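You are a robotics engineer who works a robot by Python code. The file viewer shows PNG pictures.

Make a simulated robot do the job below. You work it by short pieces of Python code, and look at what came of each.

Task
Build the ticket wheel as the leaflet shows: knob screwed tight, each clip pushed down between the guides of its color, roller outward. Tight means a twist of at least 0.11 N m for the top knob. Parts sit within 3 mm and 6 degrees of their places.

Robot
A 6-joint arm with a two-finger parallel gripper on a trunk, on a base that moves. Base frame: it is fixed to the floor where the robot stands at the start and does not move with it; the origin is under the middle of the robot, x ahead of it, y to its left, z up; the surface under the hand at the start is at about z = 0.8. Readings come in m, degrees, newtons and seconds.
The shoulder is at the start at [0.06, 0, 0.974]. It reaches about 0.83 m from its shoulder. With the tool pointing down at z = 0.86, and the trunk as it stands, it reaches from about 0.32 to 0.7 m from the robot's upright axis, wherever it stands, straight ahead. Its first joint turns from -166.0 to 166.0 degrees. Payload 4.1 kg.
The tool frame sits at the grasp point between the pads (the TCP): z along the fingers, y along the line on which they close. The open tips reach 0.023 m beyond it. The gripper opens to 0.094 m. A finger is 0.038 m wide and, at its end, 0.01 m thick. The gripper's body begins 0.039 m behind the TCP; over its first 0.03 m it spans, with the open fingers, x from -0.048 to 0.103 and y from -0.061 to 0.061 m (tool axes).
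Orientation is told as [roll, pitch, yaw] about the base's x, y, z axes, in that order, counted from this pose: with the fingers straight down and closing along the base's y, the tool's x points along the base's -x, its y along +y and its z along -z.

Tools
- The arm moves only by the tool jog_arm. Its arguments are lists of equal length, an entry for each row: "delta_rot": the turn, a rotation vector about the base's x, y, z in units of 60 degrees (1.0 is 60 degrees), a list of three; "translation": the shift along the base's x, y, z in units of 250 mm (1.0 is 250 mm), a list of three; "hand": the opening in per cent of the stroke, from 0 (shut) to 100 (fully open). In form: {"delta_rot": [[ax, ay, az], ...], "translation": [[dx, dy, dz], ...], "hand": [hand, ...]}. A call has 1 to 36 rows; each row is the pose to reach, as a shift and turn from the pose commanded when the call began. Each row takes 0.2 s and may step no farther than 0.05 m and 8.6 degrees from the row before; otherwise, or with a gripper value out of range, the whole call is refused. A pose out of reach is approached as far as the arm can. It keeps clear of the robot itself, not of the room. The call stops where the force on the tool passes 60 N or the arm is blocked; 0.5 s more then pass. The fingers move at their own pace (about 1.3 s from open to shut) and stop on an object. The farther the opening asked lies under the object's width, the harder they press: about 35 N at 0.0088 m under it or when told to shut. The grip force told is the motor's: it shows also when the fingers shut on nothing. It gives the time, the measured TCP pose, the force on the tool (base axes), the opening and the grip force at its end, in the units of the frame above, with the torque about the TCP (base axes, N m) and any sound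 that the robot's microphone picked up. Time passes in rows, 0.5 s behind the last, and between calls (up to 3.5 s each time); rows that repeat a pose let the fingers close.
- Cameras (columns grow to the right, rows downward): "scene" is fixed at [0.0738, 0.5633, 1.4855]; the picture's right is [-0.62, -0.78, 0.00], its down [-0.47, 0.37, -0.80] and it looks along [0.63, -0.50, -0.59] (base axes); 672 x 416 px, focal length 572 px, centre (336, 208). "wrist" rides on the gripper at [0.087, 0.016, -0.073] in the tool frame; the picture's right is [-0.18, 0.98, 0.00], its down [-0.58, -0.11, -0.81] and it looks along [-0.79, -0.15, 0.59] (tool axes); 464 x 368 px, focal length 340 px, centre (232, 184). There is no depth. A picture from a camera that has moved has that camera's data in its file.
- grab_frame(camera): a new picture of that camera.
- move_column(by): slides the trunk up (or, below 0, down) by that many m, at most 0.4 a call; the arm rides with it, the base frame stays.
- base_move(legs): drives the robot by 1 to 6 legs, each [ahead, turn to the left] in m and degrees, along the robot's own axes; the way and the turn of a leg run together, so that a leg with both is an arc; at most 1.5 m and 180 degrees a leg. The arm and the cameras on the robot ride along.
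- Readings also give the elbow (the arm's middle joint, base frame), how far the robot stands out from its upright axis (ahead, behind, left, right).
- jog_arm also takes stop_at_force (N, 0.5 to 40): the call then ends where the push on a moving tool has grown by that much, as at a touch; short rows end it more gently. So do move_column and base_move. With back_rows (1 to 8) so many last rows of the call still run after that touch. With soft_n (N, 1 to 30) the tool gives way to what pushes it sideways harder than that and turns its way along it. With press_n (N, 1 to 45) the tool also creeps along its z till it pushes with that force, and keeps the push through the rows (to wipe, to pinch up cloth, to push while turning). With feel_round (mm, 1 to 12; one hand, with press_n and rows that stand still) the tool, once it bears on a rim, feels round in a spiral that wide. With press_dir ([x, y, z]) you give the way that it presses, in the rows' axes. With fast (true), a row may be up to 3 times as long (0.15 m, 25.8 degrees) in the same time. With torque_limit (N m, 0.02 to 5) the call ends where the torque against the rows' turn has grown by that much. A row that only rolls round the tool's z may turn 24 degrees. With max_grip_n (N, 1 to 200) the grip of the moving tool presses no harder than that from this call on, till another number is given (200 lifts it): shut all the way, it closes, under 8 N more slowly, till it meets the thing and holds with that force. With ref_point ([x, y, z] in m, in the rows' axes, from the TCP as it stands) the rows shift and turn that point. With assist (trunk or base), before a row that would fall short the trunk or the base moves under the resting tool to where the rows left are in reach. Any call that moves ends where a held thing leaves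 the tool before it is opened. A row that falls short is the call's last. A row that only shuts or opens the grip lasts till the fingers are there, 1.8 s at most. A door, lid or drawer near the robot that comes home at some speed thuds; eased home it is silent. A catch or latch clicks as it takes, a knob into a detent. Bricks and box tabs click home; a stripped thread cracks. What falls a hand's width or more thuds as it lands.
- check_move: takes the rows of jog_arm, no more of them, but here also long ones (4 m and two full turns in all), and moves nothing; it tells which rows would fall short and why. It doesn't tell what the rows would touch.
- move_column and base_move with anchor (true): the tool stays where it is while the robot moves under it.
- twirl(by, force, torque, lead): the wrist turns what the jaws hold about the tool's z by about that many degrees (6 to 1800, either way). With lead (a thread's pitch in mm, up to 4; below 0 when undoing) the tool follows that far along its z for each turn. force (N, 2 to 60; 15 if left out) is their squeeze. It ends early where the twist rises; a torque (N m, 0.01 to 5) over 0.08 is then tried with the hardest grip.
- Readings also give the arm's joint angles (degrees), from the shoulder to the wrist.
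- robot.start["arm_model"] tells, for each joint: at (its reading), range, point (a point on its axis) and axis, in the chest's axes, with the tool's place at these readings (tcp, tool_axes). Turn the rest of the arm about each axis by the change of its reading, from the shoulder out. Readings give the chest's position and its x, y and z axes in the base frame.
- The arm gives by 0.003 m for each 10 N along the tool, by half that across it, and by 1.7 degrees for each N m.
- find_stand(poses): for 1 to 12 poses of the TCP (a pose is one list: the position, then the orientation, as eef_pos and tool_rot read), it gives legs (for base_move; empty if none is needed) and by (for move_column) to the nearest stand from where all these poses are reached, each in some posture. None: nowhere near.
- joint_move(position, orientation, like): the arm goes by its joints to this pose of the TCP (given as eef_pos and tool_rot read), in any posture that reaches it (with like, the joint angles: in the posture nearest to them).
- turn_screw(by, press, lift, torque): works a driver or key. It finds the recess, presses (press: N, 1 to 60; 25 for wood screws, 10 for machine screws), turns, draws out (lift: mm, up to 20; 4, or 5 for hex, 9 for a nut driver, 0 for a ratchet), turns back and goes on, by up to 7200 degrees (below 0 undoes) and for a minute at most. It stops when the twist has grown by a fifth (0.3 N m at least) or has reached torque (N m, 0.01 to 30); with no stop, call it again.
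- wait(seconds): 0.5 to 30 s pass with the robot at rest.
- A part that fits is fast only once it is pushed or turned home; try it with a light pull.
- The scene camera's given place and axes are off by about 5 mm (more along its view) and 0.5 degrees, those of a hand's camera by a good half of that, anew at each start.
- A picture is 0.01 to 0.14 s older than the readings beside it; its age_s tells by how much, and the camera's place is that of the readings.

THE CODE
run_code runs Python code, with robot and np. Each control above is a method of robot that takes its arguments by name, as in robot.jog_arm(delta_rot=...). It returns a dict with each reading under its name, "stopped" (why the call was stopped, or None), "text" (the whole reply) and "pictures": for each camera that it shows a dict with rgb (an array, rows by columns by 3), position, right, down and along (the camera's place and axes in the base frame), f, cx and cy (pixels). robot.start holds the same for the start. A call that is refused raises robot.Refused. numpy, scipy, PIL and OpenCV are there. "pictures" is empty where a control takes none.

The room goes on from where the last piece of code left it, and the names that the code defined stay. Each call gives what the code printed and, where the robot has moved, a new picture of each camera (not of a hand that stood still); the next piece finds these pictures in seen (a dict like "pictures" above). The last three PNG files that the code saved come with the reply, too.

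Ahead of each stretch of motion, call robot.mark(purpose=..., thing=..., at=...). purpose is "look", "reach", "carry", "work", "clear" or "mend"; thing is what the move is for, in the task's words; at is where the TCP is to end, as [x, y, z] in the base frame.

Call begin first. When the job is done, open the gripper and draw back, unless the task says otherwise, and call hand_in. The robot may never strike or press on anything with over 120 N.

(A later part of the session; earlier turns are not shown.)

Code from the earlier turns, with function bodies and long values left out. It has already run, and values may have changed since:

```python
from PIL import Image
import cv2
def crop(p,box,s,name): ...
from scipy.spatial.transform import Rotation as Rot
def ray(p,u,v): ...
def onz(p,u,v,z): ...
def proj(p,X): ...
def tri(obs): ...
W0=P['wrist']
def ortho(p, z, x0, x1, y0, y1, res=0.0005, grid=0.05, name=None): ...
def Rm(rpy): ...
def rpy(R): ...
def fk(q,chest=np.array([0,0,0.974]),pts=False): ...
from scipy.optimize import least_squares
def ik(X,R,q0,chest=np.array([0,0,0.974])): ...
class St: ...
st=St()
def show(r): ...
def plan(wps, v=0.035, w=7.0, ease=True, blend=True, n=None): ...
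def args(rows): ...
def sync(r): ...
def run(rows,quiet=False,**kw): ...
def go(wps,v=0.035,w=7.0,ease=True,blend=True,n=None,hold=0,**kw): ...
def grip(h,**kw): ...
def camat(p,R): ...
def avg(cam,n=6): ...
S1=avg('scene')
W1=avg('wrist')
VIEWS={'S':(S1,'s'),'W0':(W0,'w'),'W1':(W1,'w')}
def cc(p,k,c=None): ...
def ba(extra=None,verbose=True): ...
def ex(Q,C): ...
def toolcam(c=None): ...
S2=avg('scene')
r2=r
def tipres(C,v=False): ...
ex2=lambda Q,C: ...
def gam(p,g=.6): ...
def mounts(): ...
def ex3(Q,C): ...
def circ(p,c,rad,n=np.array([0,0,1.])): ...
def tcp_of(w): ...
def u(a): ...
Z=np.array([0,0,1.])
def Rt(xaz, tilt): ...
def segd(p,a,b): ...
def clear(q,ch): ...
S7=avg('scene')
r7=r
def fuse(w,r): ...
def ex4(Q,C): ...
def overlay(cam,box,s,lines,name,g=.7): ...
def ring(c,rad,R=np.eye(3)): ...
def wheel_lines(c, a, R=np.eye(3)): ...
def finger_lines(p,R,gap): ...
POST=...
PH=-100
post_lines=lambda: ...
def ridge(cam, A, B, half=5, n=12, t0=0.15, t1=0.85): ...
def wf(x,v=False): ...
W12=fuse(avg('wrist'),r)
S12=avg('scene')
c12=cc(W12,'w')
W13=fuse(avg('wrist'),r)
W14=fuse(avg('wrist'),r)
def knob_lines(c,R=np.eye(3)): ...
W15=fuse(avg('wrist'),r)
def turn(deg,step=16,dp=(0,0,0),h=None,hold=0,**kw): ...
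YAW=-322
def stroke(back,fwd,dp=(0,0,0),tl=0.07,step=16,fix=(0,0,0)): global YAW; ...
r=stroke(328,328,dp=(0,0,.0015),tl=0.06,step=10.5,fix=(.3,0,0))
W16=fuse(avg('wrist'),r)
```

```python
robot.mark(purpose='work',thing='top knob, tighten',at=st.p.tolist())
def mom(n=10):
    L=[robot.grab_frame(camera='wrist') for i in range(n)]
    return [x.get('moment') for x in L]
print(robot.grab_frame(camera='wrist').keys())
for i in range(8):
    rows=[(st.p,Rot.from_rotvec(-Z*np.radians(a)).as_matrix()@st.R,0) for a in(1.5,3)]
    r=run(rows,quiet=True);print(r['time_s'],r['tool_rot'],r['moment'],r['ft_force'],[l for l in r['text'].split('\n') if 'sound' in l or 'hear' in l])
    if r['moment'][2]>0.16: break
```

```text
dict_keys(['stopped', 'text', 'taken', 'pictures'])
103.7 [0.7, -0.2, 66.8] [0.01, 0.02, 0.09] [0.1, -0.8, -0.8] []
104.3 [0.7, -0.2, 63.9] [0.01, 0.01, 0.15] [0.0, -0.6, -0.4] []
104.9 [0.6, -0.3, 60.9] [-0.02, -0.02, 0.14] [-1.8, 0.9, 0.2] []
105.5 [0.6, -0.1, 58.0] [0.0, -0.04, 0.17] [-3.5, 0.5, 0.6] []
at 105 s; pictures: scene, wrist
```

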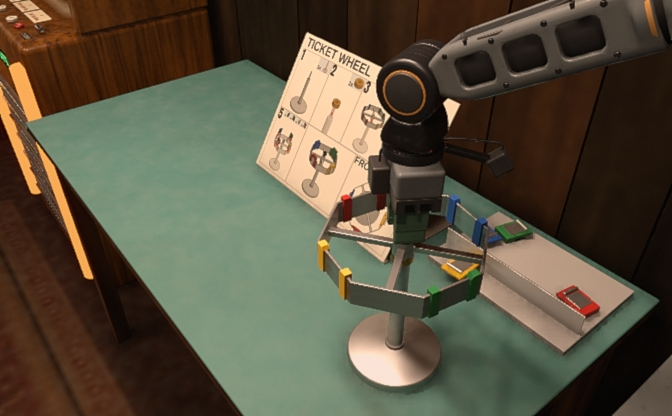

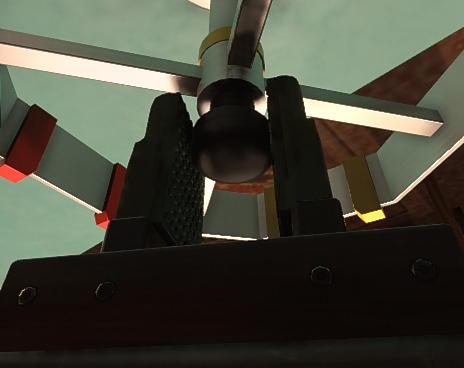

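```python
Sa=avg('scene')
rows=[(st.p+np.array([-.0002*a/3,0,0]),Rot.from_rotvec(-Z*np.radians(a)).as_matrix()@st.R,0) for a in(1.5,3)]
r=run(rows);Sb=avg('scene')
def fit_wheel(cams,c0,a0,faces=range(8),half=3,tilt=False,v=True):
    x=np.r_[c0,a0,0,0];rc=.0995/np.cos(np.pi/8)
    def cor(x,k): return x[:3]+Rot.from_rotvec([x[4],x[5],0]).as_matrix()@(u(x[3]-22.5+45*k)*rc)
    for it in range(2):
        D=[]
        for cam,fs,hf in cams:
            for k in fs:
                pts=ridge(cam,cor(x,k),cor(x,k+1),half=hf,n=8,t0=.33 if k%2==0 else .12,t1=.67 if k%2==0 else .88)
                if len(pts): D.append((cam,k,pts))
        def f(y):
            res=[]
            for cam,k,pts in D:
                a,b=proj(cam,[cor(y,k),cor(y,k+1)]);d=(b-a)/np.linalg.norm(b-a);res+=list(((pts-a)@np.array([-d[1],d[0]]))/.3)
            return res+[(y[2]-c0[2])/.0003,y[4]/(.02 if tilt else .001),y[5]/(.02 if tilt else .001)]
        s=least_squares(f,x,x_scale=[1e-3]*3+[1,.01,.01],loss='cauchy');x=s.x
    if v: print('wheel',x[:4],np.degrees(x[4:]),'n',len(s.fun),'med',np.median(np.abs(s.fun))*.3)
    return x
for S in(S12,Sa,Sb): fit_wheel([(cc(S,'s'),(2,4,5,6,7),2.5)],POST+Z*1.0315,-100.5)
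overlay(cc(Sb,'s'),(310,160,500,400),5,wheel_lines(POST+Z*.9985,PH),'b.png')
```

```text
time_s: 106.2 | eef_pos: [0.4563, 0.1525, 1.0584] | tool_rot: [0.6, -0.1, 55.0] | ft_force: [-1.0, 0.3, 0.8] | moment: [0.0, 0.04, 0.2] | finger_gap: 0.0282 | grip_force: 35.6 | joint angles: [-20.9, 14.6, 0.0, 104.4, 0.7, 61.2, -34.4] | joints allow a turn about the tool's z of: [200.0, -130.0] | robot x, y, heading: [-0.0007, -0.0002, -0.2] | chest position: [0.0004, -0.0004, 1.0743]
wheel [   0.4565    0.1537    1.0316 -100.2383] [-0.0141  0.0161] n 32 med 0.06931304597097189
wheel [   0.4567    0.1537    1.0315 -100.4055] [-0.0094  0.0034] n 28 med 0.039516462986721936
wheel [   0.4567    0.1537    1.0315 -100.4178] [-0.0087  0.0037] n 27 med 0.037198003339598246
at 106 s; pictures: scene, wrist, b.png
```

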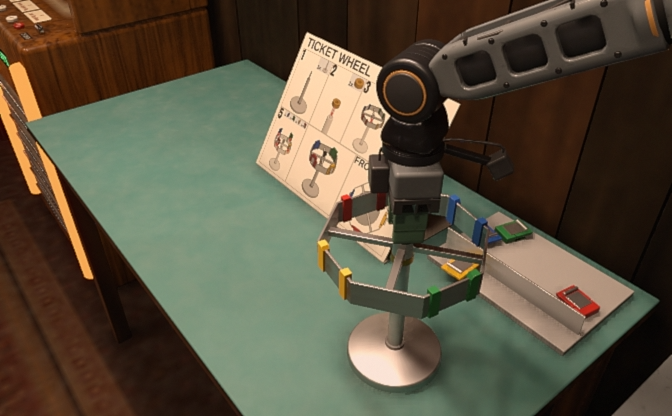

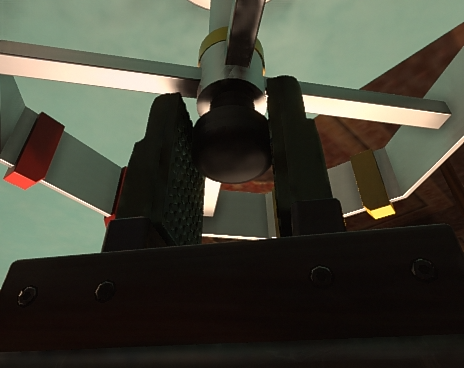

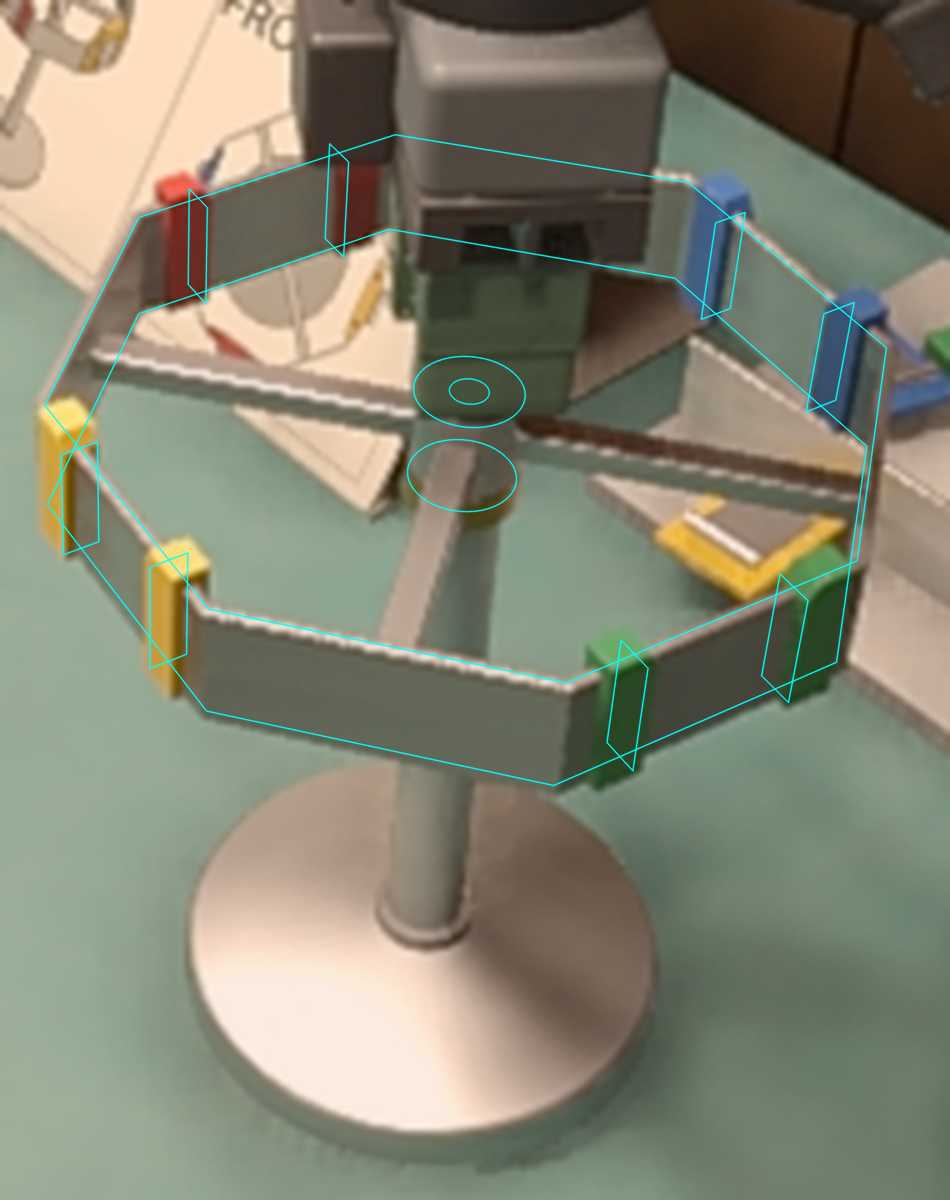

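```python
def tile(items,name,sz=450,cols=3,g=.6):
    ims=[Image.fromarray(gam(p,g)).crop(b).resize((sz,sz),Image.LANCZOS) for p,b in items]
    im=Image.new('RGB',(sz*cols,sz*((len(ims)+cols-1)//cols)));[im.paste(x,(sz*(i%cols),sz*(i//cols))) for i,x in enumerate(ims)];im.save(name)
tile([(W1,(115,0,195,80)),(W1,(270,65,355,150)),(W13,(345,160,440,255)),(S1,(462,238,508,284)),(S1,(490,208,538,256)),(S2,(490,208,538,256))],'a.png')
tile([(S1,(462,210,510,258)),(S2,(438,243,486,291)),(S1,(553,277,603,327)),(W0,(0,0,70,70)),(W12,(340,90,420,170)),(W12,(0,55,100,155))],'b.png')
```

```text
at 106 s; pictures: a.png, b.png
```

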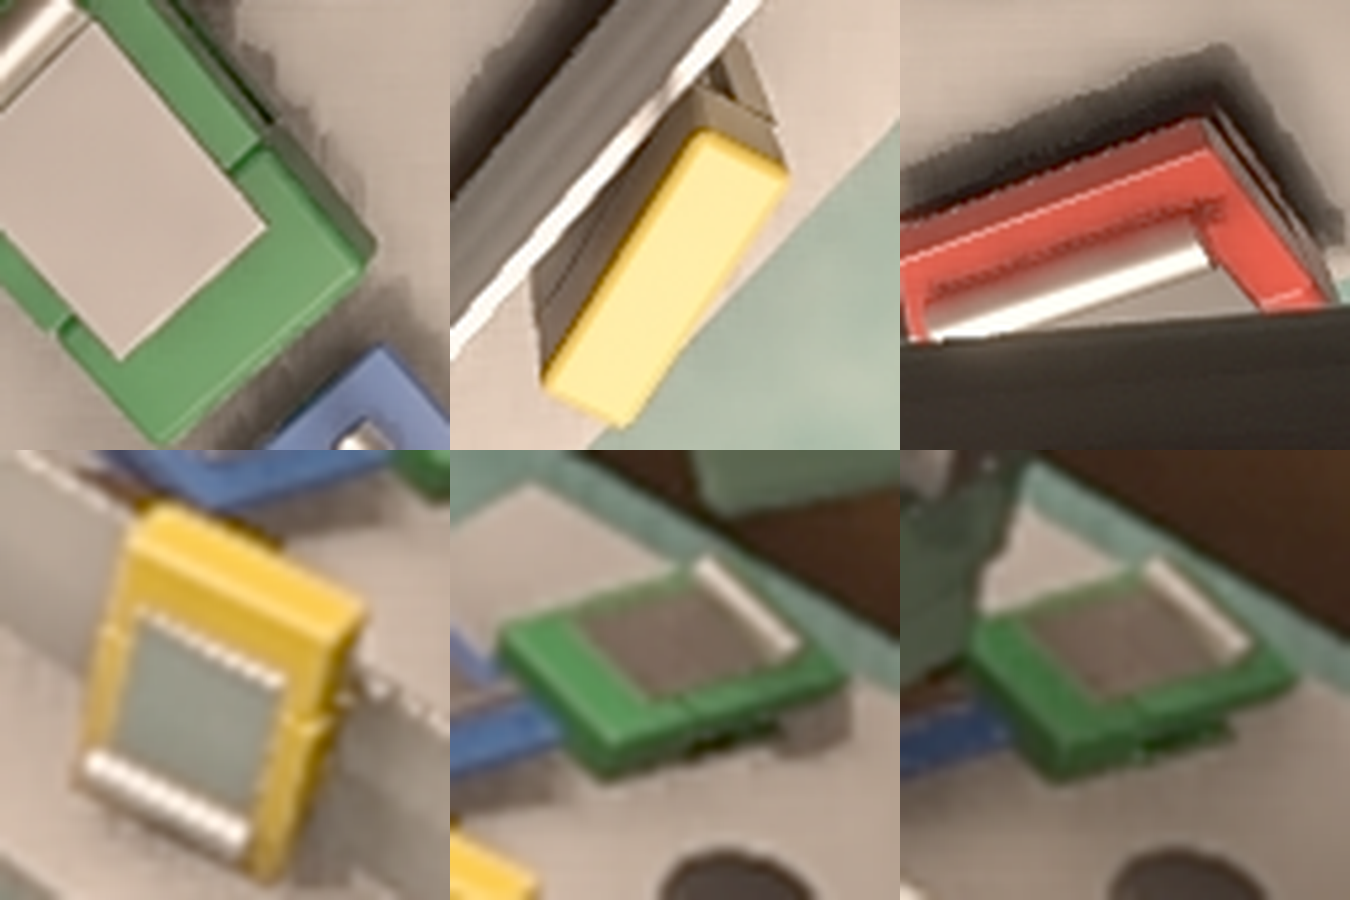

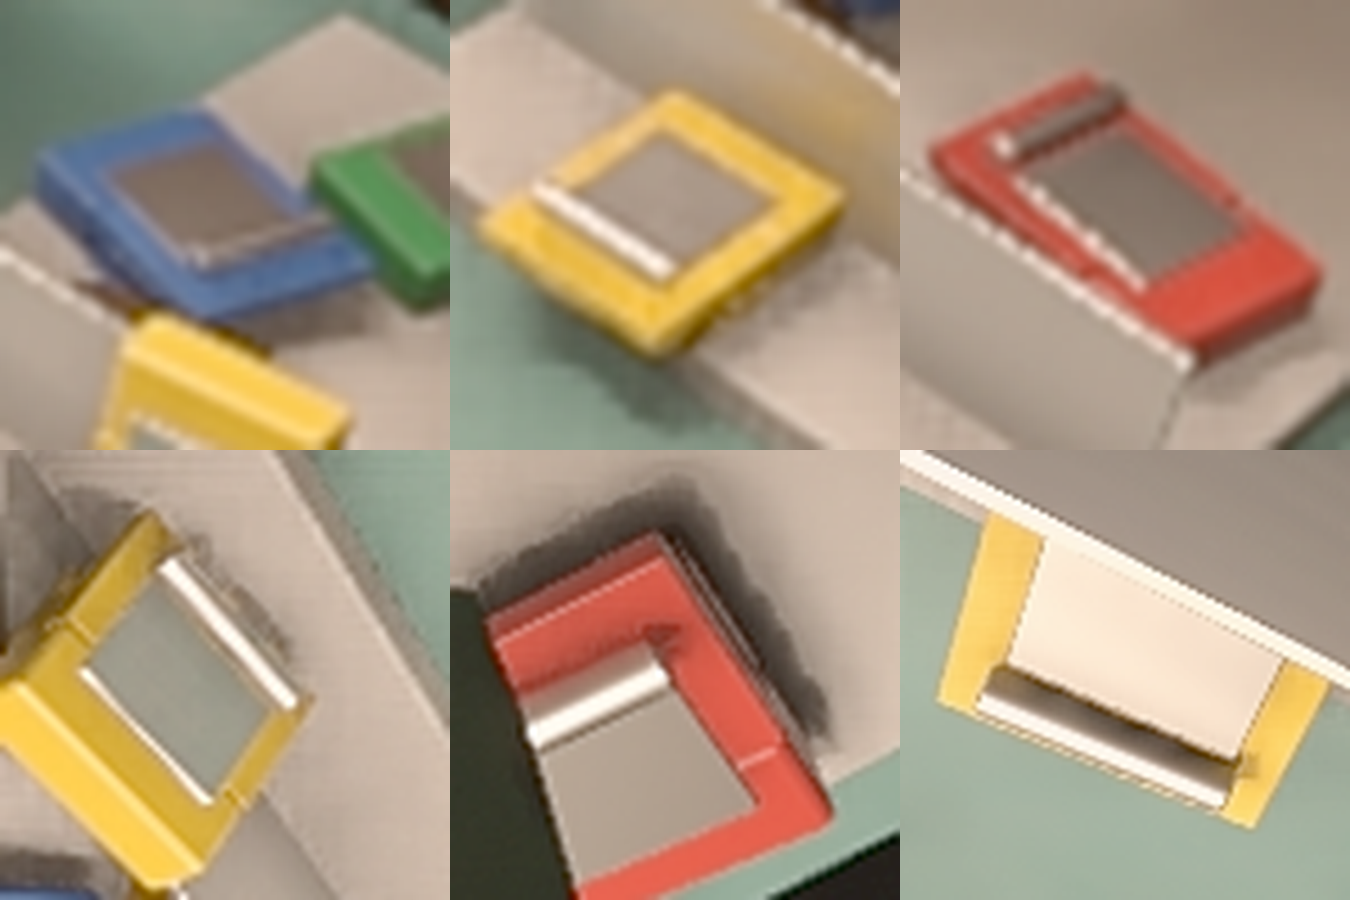

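```python
def onplane(p,uu,vv,P0,n):
    o,d=ray(p,uu,vv);return o+d*((P0-o)@n)/(d@n)
def planeview(p,O,ex,ey,x0,x1,y0,y1,res=.0001,grid=.005,g=.6):
    xs=np.arange(x0,x1,res);ys=np.arange(y1,y0,-res);X,Y=np.meshgrid(xs,ys)
    uv=proj(p,O+X.reshape(-1,1)*ex+Y.reshape(-1,1)*ey).reshape(X.shape+(2,)).astype(np.float32)
    im=cv2.remap(gam(p,g),uv[...,0]-.5,uv[...,1]-.5,cv2.INTER_CUBIC);ov=im.copy()
    for x in np.arange(np.ceil(x0/grid)*grid,x1,grid):
        c=int(round((x-x0)/res));cv2.line(ov,(c,0),(c,im.shape[0]),(255,255,255),1);cv2.putText(im,'%d'%round(x*1000),(c+1,10),0,.35,(255,255,0),1)
    for y in np.arange(np.ceil(y0/grid)*grid,y1,grid):
        c=int(round((y1-y)/res));cv2.line(ov,(0,c),(im.shape[1],c),(255,255,255),1);cv2.putText(im,'%d'%round(y*1000),(1,c-1),0,.35,(255,255,0),1)
    return cv2.addWeighted(im,.8,ov,.2,0)
WC=np.array([.4567,.1537,1.0315]);PH=-100.4
A=[]
for w,a in((W15,PH),(W14,PH),(W14,PH+180),(W15,PH+180)):
    A.append(planeview(cc(w,'w'),WC+u(a)*(.0995-.0048),u(a+90),Z,-.045,.045,-.04,.02,res=.00014))
Image.fromarray(np.vstack([np.hstack(A[:2]),np.hstack(A[2:])])).save('a.png')
def fit_clip(obs,x0,fixtilt=True):
    # clip frame: origin at the middle of the head's top edge on the roller face; axes s (side), n (roller side), h (up)
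    def pose(x):
        h=u(x[3]);R=np.stack([np.cross(Z,h),Z,h],1);return x[:3],R@Rot.from_rotvec([x[4],0,x[5]]).as_matrix()
    def f(x):
        c,R=pose(x);res=[]
        for cam,X,uv in obs: res+=list((proj(cam,c+R@np.array(X))[0]-uv)/.6)
        return res+[x[4]/.03,x[5]/.005,(x[2]-.8275)/.001]
    s=least_squares(f,x0,x_scale=[1e-3]*3+[1,.01,.01]);print(s.x[:4],np.degrees(s.x[4:]),(s.fun*.6).round(1));return pose(s.x)
HL,HR,FL,FR=(.0195,0,0),(-.0195,0,0),(.02,0,-.055),(-.02,0,-.055)
c1=cc(*VIEWS['W1']);c2=cc(*VIEWS['W2']);c13=cc(W13,'w');cs=cc(S2,'s')
CL={}
CL['blue']=fit_clip([(c1,HL,(50+478/4,554/4)),(c1,HR,(50+341/4,419/4)),(c1,FL,(50+673/4,405/4)),(c1,FR,(50+530/4,249/4)),(c2,FL,(763/3,54/3))],[.57,-.155,.828,-15,0,0])
CL['green']=fit_clip([(c1,HL,(50+523/4,187/4)),(c1,HR,(50+374/4,317/4)),(c1,FR,(50+141/4,71/4)),(cs,FL,(410+614/5,190+207/5))],[.52,-.17,.828,75,0,0])
CL['red']=fit_clip([(c12,FL,(340+(668-450)/5.625,90+(553-450)/5.625)),(c12,HL,(340+(833-450)/5.625,90+(822-450)/5.625)),(c13,FL,(345+(1213-900)/4.737,160+148/4.737)),(cs,FR,(410+731/5,190+519/5)),(cs,FL,(410+817/5,190+475/5)),(cs,HL,(410+949/5,190+586/5))],[.31,-.13,.828,175,0,0])
CL['yellow']=fit_clip([(c12,FL,(25/3,330/3)),(c12,FR,(235/3,417/3)),(c2,FL,(797/3,511/3)),(cs,HL,(410+259/5,190+313/5)),(cs,HR,(410+351/5,190+368/5)),(cs,FL,(410+156/5,190+383/5))],[.5,-.08,.828,-88,0,0])
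def clip_lines(c,R,col=(0,255,255)):
    pr=np.array([[0,0],[0,-.055],[-.006,-.055],[-.006,-.018],[-.010,-.018],[-.010,-.040],[-.0135,-.040],[-.0135,0],[0,0]])
    L=[np.c_[np.full(len(pr),s),pr] for s in(-.02,.02)]+[np.array([[-.02,*p],[.02,*p]]) for p in pr[[0,1,7]]]+[np.array([[-.02,0,-.018],[.02,0,-.018]])]
    return [(c+l@R.T,col) for l in L]
al=sum([clip_lines(*CL[k]) for k in CL],[])
overlay(c1,(60,0,260,150),6,al,'b.png');overlay(cs,(430,205,610,325),7,al,'c.png')
```

```text
[  0.5692  -0.1553   0.8278 -15.1954] [ 1.1619 -0.0487] [ 0.4  0.   0.   0.2 -0.1  0.  -0.  -1.2 -0.5  0.3  0.4 -0.1  0.2]
[ 0.5221 -0.1722  0.8279 72.9799] [ 1.1648 -0.0104] [-0.4  0.2  0.2 -0.2  0.1  0.1  0.4  0.5  0.4 -0.   0.2]
[  0.3111  -0.1268   0.8279 170.191 ] [-0.3973 -0.0152] [-1.9 -0.5 -0.2 -0.2  1.5  0.5 -0.5  0.2  0.2  0.6  0.8  0.1 -0.1 -0.   0.3]
[  0.5102  -0.0758   0.8282 -86.1961] [ 0.5233 -0.0655] [-1.1  0.4 -0.  -0.4  1.  -0.7  0.1  0.1  0.1  0.3  0.3  0.2  0.2 -0.1  0.4]
at 106 s; pictures: a.png, b.png, c.png
```

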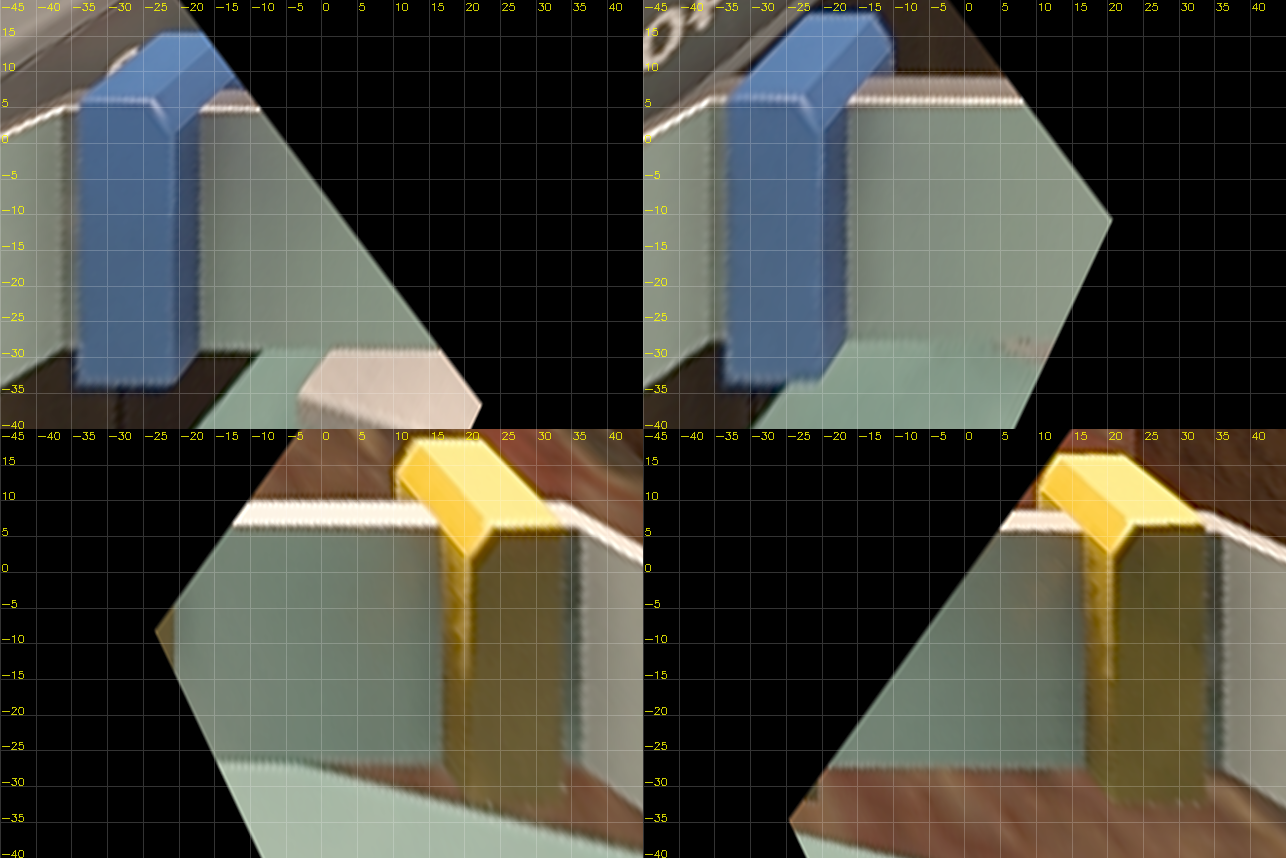

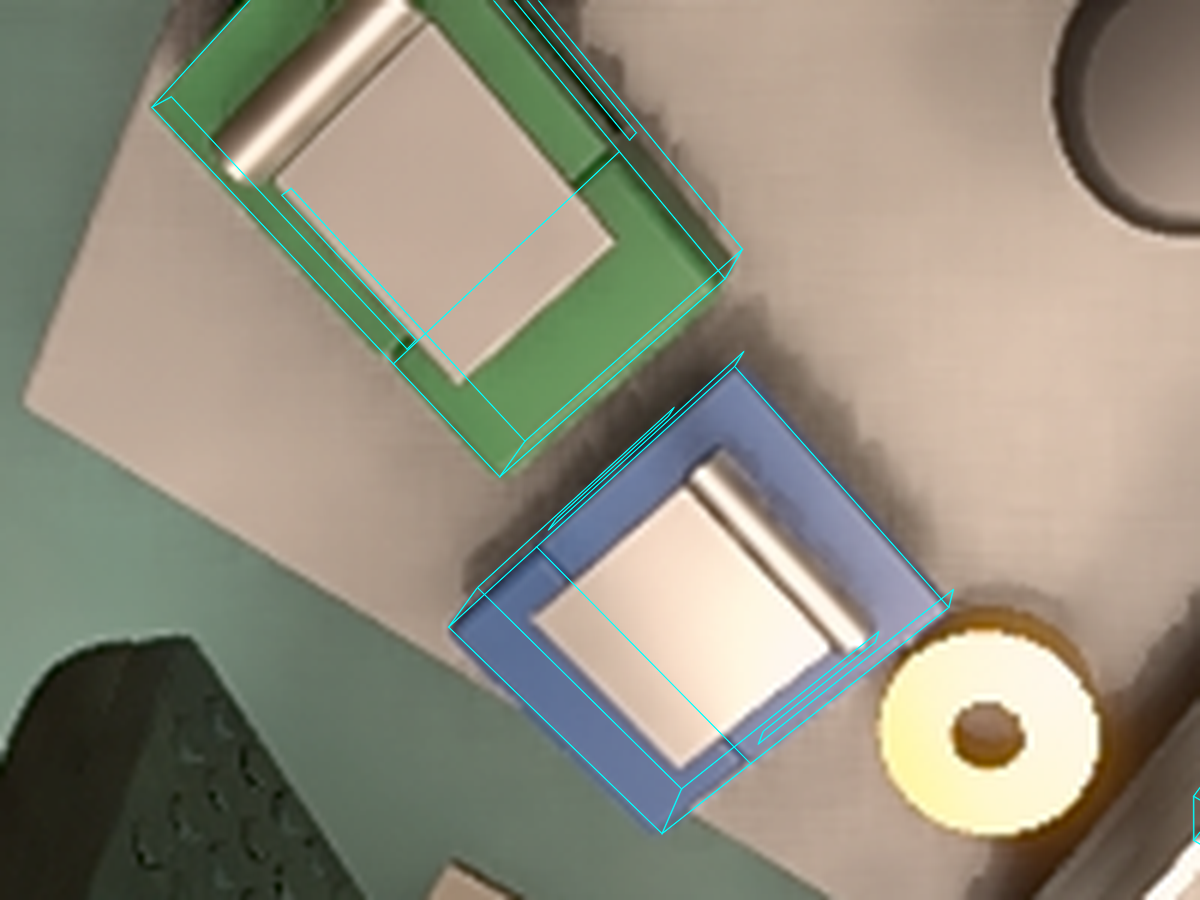

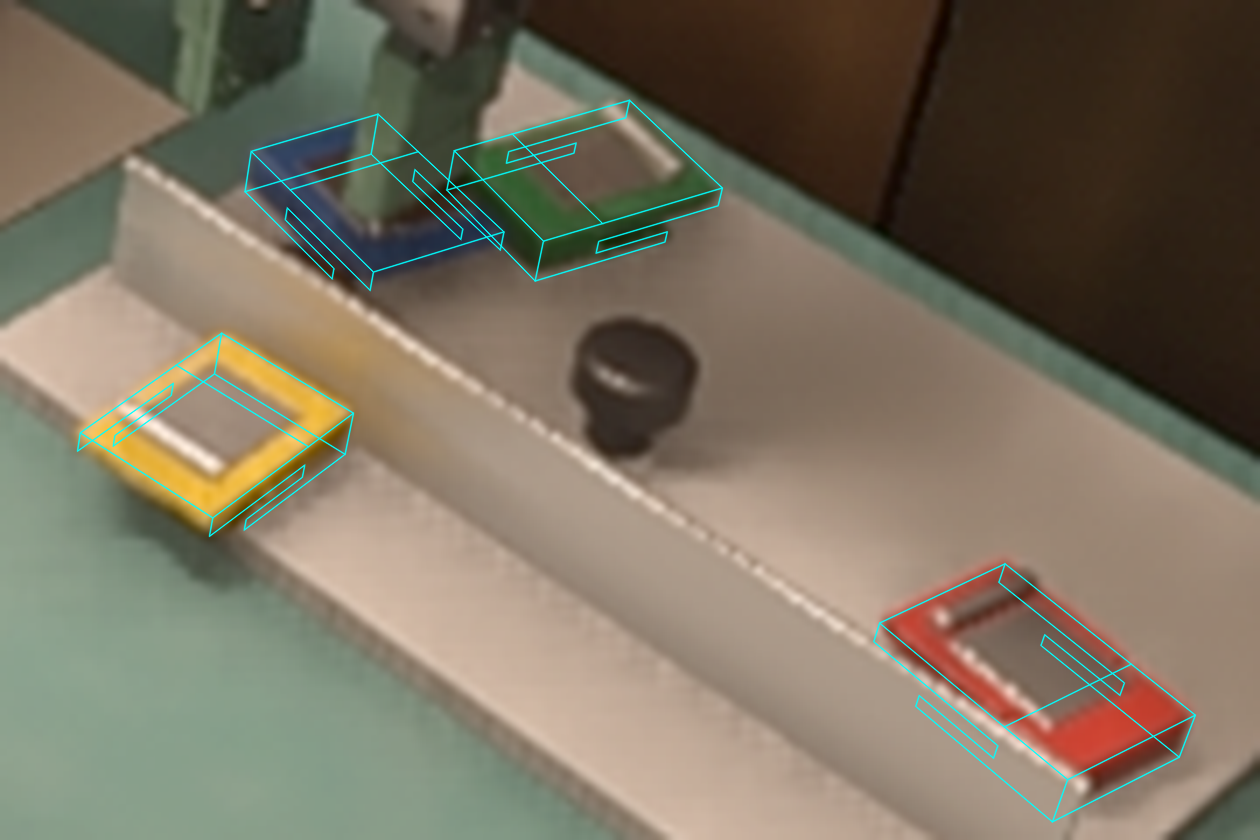

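```python
cs=cc(S1,'s');o,d=ray(cs,461,102.5);LT=o+d*(.6115-o[0])/d[0];print('leaflet top near',LT,onz(cs,384.4,263.2,.805))
TZ=.022;SLOT=-.008;HEAD=.017
def grasp_in_clip(al,depth=.0095,low=-.012):
    # tool pose in clip axes (s,n,h); camera on the foot side, wrist leaning al degrees to the head side
    a=np.radians(al);z=np.array([0,-np.cos(a),-np.sin(a)]);x=np.array([0,np.sin(a),-np.cos(a)]);R=np.stack([x,np.cross(z,x),z],1)
    if al<=5:
        cor=np.array([0,low,-depth+(low+.0025)*np.tan(a)]);p=cor-x*.019-z*TZ
    else:
        cor=np.array([0,low,-depth-(low+.0025)/np.tan(a)]);p=cor+x*.019-z*TZ
    return p,R
def seat(phi,C=None):
    C=WC if C is None else C;n=u(phi);R=np.stack([np.cross(n,Z),n,Z],1);return C+n*(.0995-SLOT)+Z*HEAD,R
def comp(A,B): return A[0]+A[1]@B[0],A[1]@B[1]
def inv(A): return -A[1].T@A[0],A[1].T
def flat(x,y,a,z=.8278): h=u(a);return np.array([x,y,z]),np.stack([np.cross(Z,h),Z,h],1)
def ikb(T,dz):
    sols=[ik(T[0],T[1],[0,30,0,100,a,60,b],np.array([0,0,.974+dz])) for a in(-40,40) for b in(-120,0,120)]
    sols=[s for s in sols if s[1]<.5]
    return min(sols,key=lambda s:abs(s[0][4]))[0][[0,1,3,4,5,6]].round().astype(int).tolist() if sols else None
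cases=[('blue pick',CL['blue'],-8),('blue place',seat(PH),-8),('green pick',CL['green'],32),('green place',seat(PH-90),32),('yel 2nd',flat(.47,-.16,180),53),('yel place',seat(PH+180),53),('red pick',CL['red'],0),('red pick',CL['red'],-15),('red place',seat(PH+90),53)]
for n,C,al in cases:
    T=comp(C,grasp_in_clip(al));print(n,T[0],[ikb(T,dz) for dz in(0,.05,.1)])
def cyl(c,ax,rad,hl):
    a=np.cross(ax,[.01,.02,1]);a/=np.linalg.norm(a);R=np.stack([a,np.cross(ax,a),ax],1);return [ring(c+ax*s*hl,rad,R) for s in(-1,1)]
def wrist_lines(r):
    X,R,Ps=fk(r['joint angles'],np.array(r['chest position']),True);ax=np.cross(Ps[5]-Ps[4],R[:,2]);ax/=np.linalg.norm(ax)
    box=lambda x0,x1,y0,y1,z0,z1:[X+np.array([[x0,y0,z],[x1,y0,z],[x1,y1,z],[x0,y1,z],[x0,y0,z]])@R.T for z in(z0,z1)]
    return cyl(Ps[5],ax,.034,.04)+box(-.024,.024,-.042,.042,-.039,-.09)+box(-.048,-.024,-.02,.02,-.045,-.085)
a=overlay(cs,(440,80,580,240),4.8,wrist_lines(r2),None) if False else overlay(cc(S2,'s'),(430,80,570,240),4.8,wrist_lines(r2),None)
b=overlay(cc(S7,'s'),(250,90,390,250),4.8,wrist_lines(r7),None)
Image.fromarray(np.hstack([a,b])).save('a.png')
```

```text
leaflet top near [ 0.6115 -0.1182  1.0706] [0.6121 0.0315 0.805 ]
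blue pick [ 0.5768 -0.1573  0.8401] [[17, 40, 87, 0, 46, -2], [17, 45, 88, 0, 40, -2], [17, 51, 87, 0, 35, -2]]
blue place [0.4351 0.0357 1.0561] [[22, 16, 123, 87, 103, -139], [22, 24, 124, 85, 103, -147], [22, 32, 123, 83, 102, -155]]
green pick [ 0.5225 -0.1706  0.8446] [[9, 39, 94, -39, 59, -58], [9, 45, 93, -41, 55, -54], [9, 51, 92, -44, 51, -49]]
green place [0.3345 0.1761 1.0497] [[-58, -20, 140, -69, 58, 108], [-58, -14, 144, -76, 54, 120], None]
yel 2nd [ 0.4662 -0.16    0.8442] [[31, 22, 136, -45, -36, -161], [31, 32, 135, -38, -42, -170], [31, 42, 132, 146, 48, 4]]
yel place [0.4791 0.2756 1.0523] [None, [-41, 44, 57, -23, 108, 140], [-41, 46, 62, -22, 101, 143]]
red pick [ 0.3018 -0.1252  0.838 ] [[27, 5, 143, 0, 32, 163], [27, 15, 143, 0, 22, 163], [27, 26, 142, 0, 12, 163]]
red pick [ 0.3056 -0.1259  0.8421] [[25, 12, 134, -5, 49, 169], [25, 21, 134, -6, 40, 170], [25, 30, 133, -7, 32, 172]]
red place [0.5786 0.1313 1.0523] [None, None, None]
at 106 s; pictures: a.png
```

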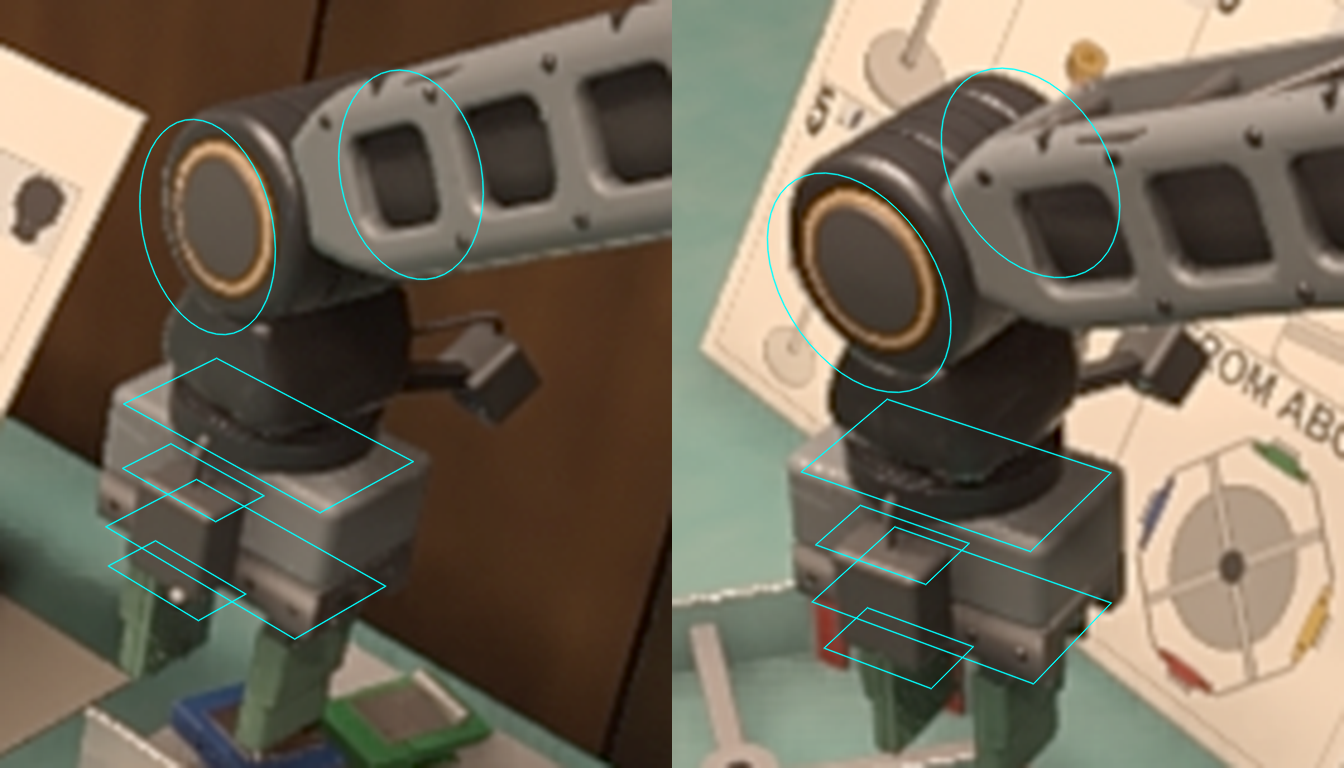

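```python
def boxpts(x0,x1,y0,y1,z0,z1,n=3): return np.array([[x,y,z] for x in np.linspace(x0,x1,n) for y in np.linspace(y0,y1,n) for z in np.linspace(z0,z1,n)])
def handpts(h):
    g=h*.00047
    return np.vstack([boxpts(-.019,.019,g,g+.014,-.039,.023),boxpts(-.019,.019,-g-.014,-g,-.039,.023),boxpts(-.028,.028,-.048,.048,-.09,-.039,4),boxpts(-.048,-.024,-.02,.02,-.085,-.045),boxpts(.075,.11,0,.036,-.098,-.06),boxpts(-.03,.03,-.03,.03,-.15,-.09)])
CLP=boxpts(-.02,.02,-.0135,.006,-.055,0)
def boxd(P,lo,hi): return np.linalg.norm(np.maximum(np.maximum(np.array(lo)-P,P-np.array(hi)),0),axis=1)
def envd(P):
    a=np.array([0,.0315,.805]);b=np.array([0,-.1182,1.0706]);e=(b-a);t=np.clip(((P-a)@e)/(e@e),0,1);dd=(P-a-t[:,None]*e);dd[:,0]=np.maximum(.6115-P[:,0],0)
    rr=np.linalg.norm(P[:,:2]-WC[:2],axis=1)
    cyl=lambda R,z0,z1:np.hypot(np.maximum(rr-R,0),np.maximum(np.maximum(z0-P[:,2],P[:,2]-z1),0))
    return dict(leaf=np.linalg.norm(dd,axis=1),wheel=np.minimum(cyl(.115,.993,1.05),cyl(.016,.8,1.06)),rail=boxd(P,(.29,-.083,.8),(.573,-.080,.8545)),tray=boxd(P,(.29,-.237,.7),(.576,-.037,.814)))
def vet(rows,clip=None,v=False):
    q=np.array(st.last['joint angles']);ch=np.array(st.last['chest position']);M={};Q=[];E=0
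    for i,(p,R,h) in enumerate(rows):
        q,e=ik(p,R,q,ch);Q.append(q);E=max(E,e);X,RT,Ps=fk(q,ch,True)
        sets=[('hand',p+handpts(h if h>0 else 42)@R.T,0),('arm',np.linspace(Ps[4],Ps[5],8),.046),('elbow',Ps[3][None],.065)]
        if clip is not None: c=comp((p,R),clip);sets.append(('clip',c[0]+CLP@c[1].T,0))
        for n,Pp,rad in sets:
            for k,dv in envd(Pp).items():
                m=float(dv.min()-rad)
                if m<M.get((n,k),(.03,))[0]: M[(n,k)]=(round(m,3),i)
    Q=np.array(Q);print('rows',len(rows),'ikerr',E,'qmin',Q.min(0),'qmax',Q.max(0),'maxstep',np.abs(np.diff(Q,axis=0)).max(0) if len(Q)>1 else 0,'\n near',M)
    if v: print(Q)
    return M
GR=grasp_in_clip(-8);CL['blue']=flat(.5692,-.1553,-15.2);Tg=comp(CL['blue'],GR)
robot.mark(purpose='clear',thing='top knob',at=(POST+Z*1.10).tolist())
r=grip(50,quiet=True);sync(r)
r=go([(POST+Z*1.10,)],v=.02,quiet=True)
rows=plan([((.475,.0,1.10),Rt(-155,0),54),((.53,-.135,1.0),Rt(-190,-6)),(Tg[0]+Z*.05-u(-15)*.006,Tg[1])]);M=vet(rows)
if all(v[0]>.008 for v in M.values()):
    robot.mark(purpose='reach',thing='blue clip',at=Tg[0].tolist())
    r=run(rows+rows[-1:]);Wa=fuse(avg('wrist'),r);Sa=avg('scene');print(Wa['tcp']-st.p,np.degrees(Rot.from_matrix(Wa['R']@st.R.T).as_rotvec()))
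    overlay(cc(Wa,'w'),(60,0,400,260),3.8,clip_lines(*CL['blue']),'a.png')
```

```text
rows 15 ikerr 0 qmin [-19.6   9.7   0.   90.4   0.   37.8 -33. ] qmax [ 17.   43.8   0.  103.5   0.8  67.8  -2.1] maxstep [4.8 5.1 0.  2.3 0.2 3.7 4. ] 
 near {('hand', 'wheel'): (0.017, 0), ('arm', 'leaf'): (0.026, 14)}
time_s: 112.0 | eef_pos: [0.5709, -0.1552, 0.89] | tool_rot: [0.1, -8.0, -15.0] | ft_force: [-0.3, -0.2, 0.1] | moment: [0.02, 0.01, -0.02] | finger_gap: 0.0501 | grip_force: 0.1 | joint angles: [16.9, 43.9, 0.0, 90.3, 0.6, 37.8, -2.4] | joints allow a turn about the tool's z of: [170.0, -170.0] | robot x, y, heading: [-0.0007, -0.0002, -0.2] | chest position: [0.0002, -0.0005, 1.0744]
[-0.0001  0.0008 -0.0004] [ 0.0738 -0.0262  0.2176]
at 112 s; pictures: scene, wrist, a.png
```

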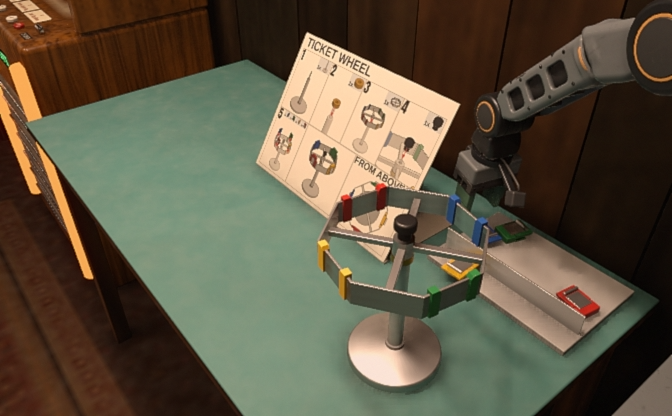

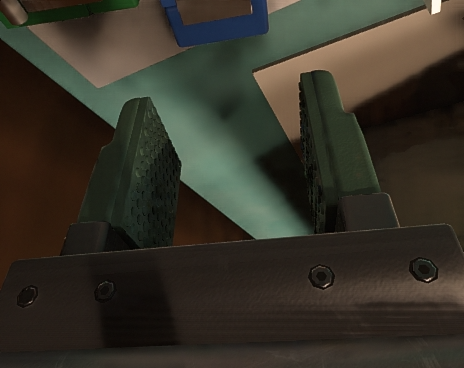

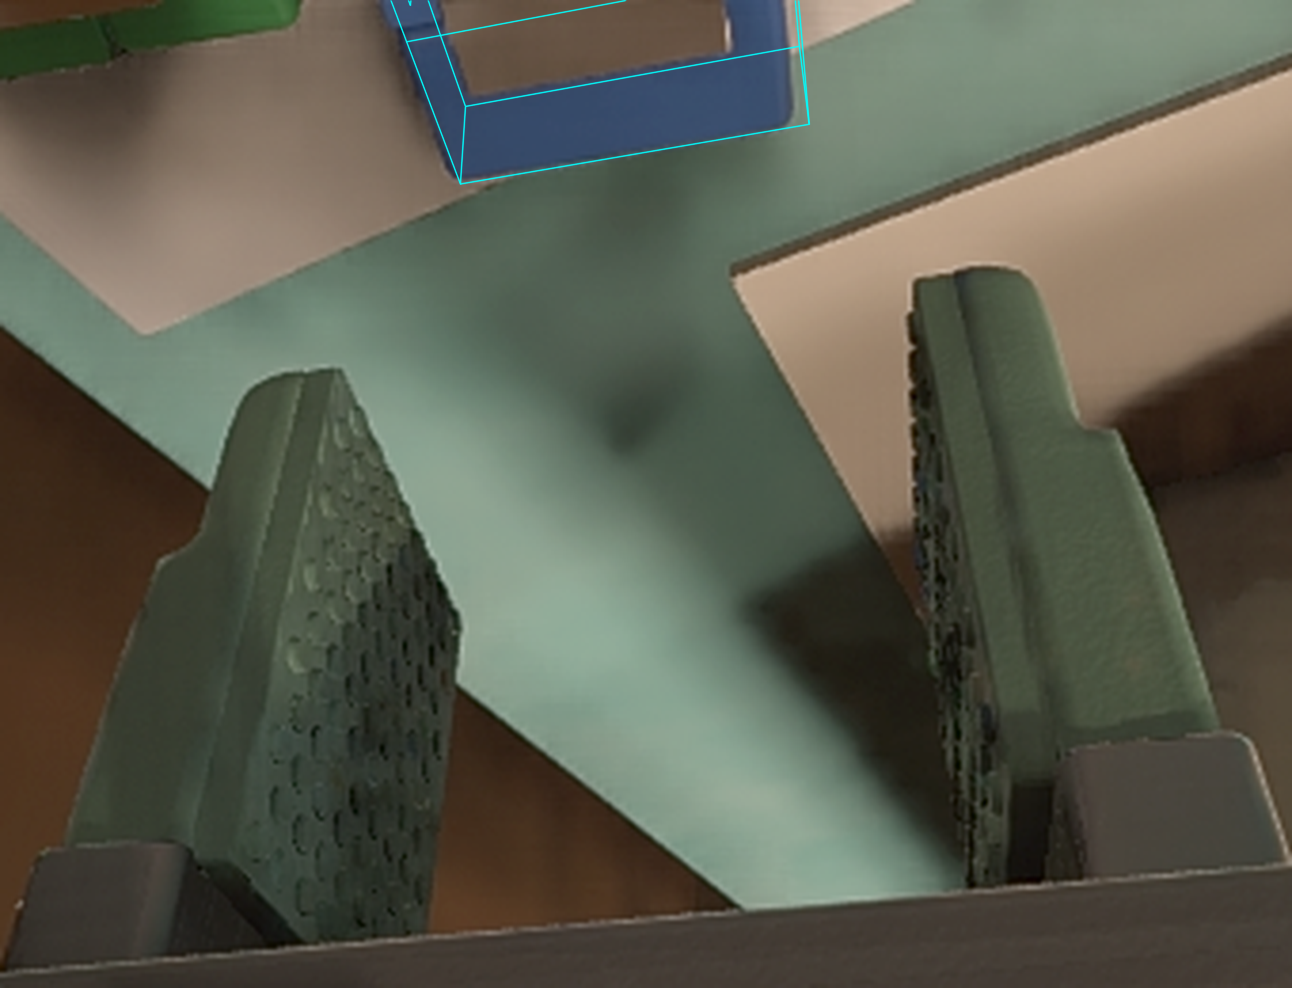

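```python
CL['blue']=flat(.5688,-.1561,-15.2);Tg=comp(CL['blue'],GR)
r=go([(Tg[0]+Z*.02,Tg[1]),(Tg[0],)],v=.012,hold=1)
def snap(r,v=True):
    W=fuse(avg('wrist'),r);S=avg('scene')
    if v: print('meas-cmd',W['tcp']-st.p,np.degrees(Rot.from_matrix(W['R']@st.R.T).as_rotvec()))
    return cc(W,'w'),cc(S,'s')
cw,cs=snap(r)
overlay(cw,(60,0,400,260),3.8,clip_lines(*CL['blue'])+finger_lines(cw['tcp'],cw['R'],r['finger_gap']),'a.png',g=.5)
```

```text
time_s: 113.9 | eef_pos: [0.5769, -0.1566, 0.84] | tool_rot: [0.1, -8.0, -15.0] | ft_force: [-0.5, 0.7, -0.8] | moment: [0.02, -0.01, 0.0] | finger_gap: 0.0501 | grip_force: 0.0 | joint angles: [17.0, 50.8, 0.0, 87.7, 0.7, 33.6, -2.6] | joints allow a turn about the tool's z of: [170.0, -170.0] | robot x, y, heading: [-0.0007, -0.0002, -0.2] | chest position: [0.0005, -0.0005, 1.0743]
meas-cmd [ 0.0003  0.0009 -0.0002] [ 0.1085 -0.0477  0.233 ]
at 114 s; pictures: scene, wrist, a.png
```

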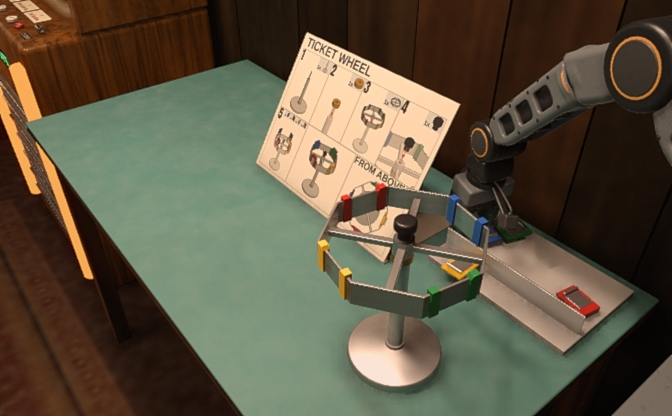

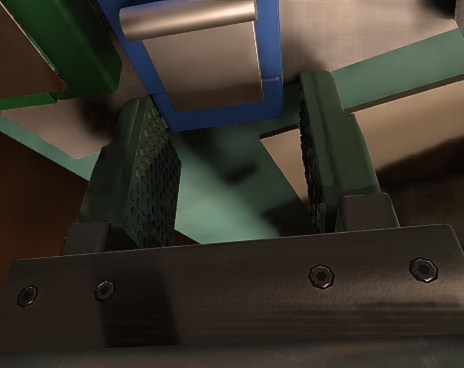

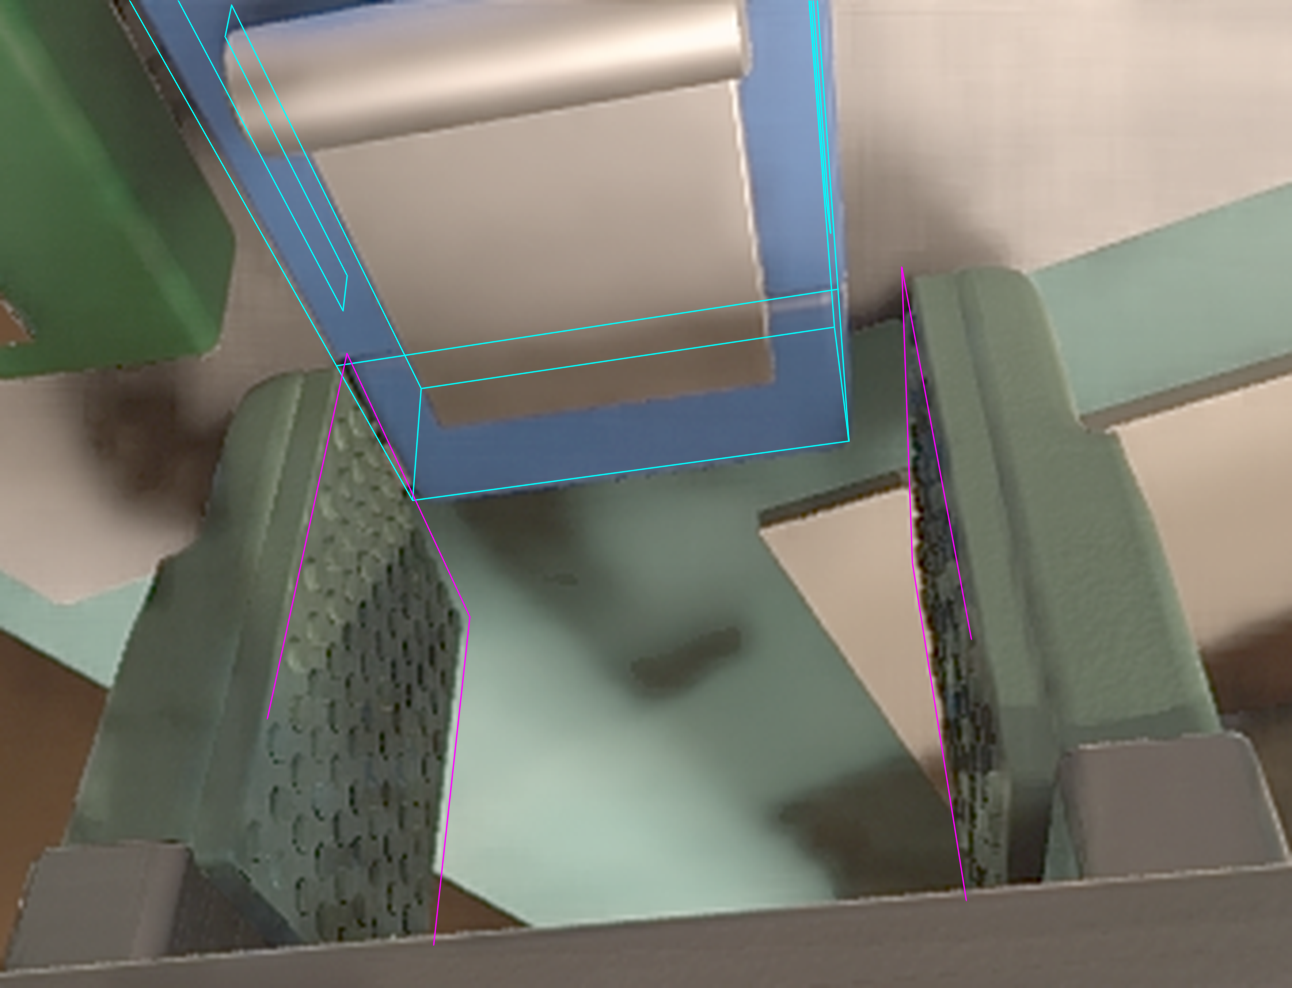

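```python
st.p=st.p+np.array([.0001,.0008,-.0003]);st.R=Rot.from_rotvec(np.radians([.09,-.04,.22])).as_matrix()@st.R
r=run([(st.p-Z*.0007,st.R,st.h)],quiet=True) if False else None
r=grip(0,max_grip_n=200)
cw,cs=snap(r);cwg=cw
overlay(cw,(60,0,400,260),3.8,clip_lines(*CL['blue'])+finger_lines(cw['tcp'],cw['R'],r['finger_gap']),'a.png',g=.5)
```

```text
time_s: 115.0 | eef_pos: [0.5767, -0.1563, 0.8402] | tool_rot: [0.1, -8.0, -15.0] | ft_force: [-0.2, 0.1, -0.1] | mean force: [-0.18, 0.07, 0.04] | moment: [-0.01, 0.01, -0.04] | finger_gap: 0.0389 | grip_force: 34.9 | joint angles: [17.0, 50.7, 0.0, 87.8, 0.6, 33.5, -2.6] | joints allow a turn about the tool's z of: [170.0, -170.0] | robot x, y, heading: [-0.0007, -0.0002, -0.2] | chest position: [0.0004, -0.0005, 1.0743]
meas-cmd [0.0001 0.0004 0.0002] [ 0.0003 -0.0197  0.0168]
at 115 s; pictures: scene, wrist, a.png
```

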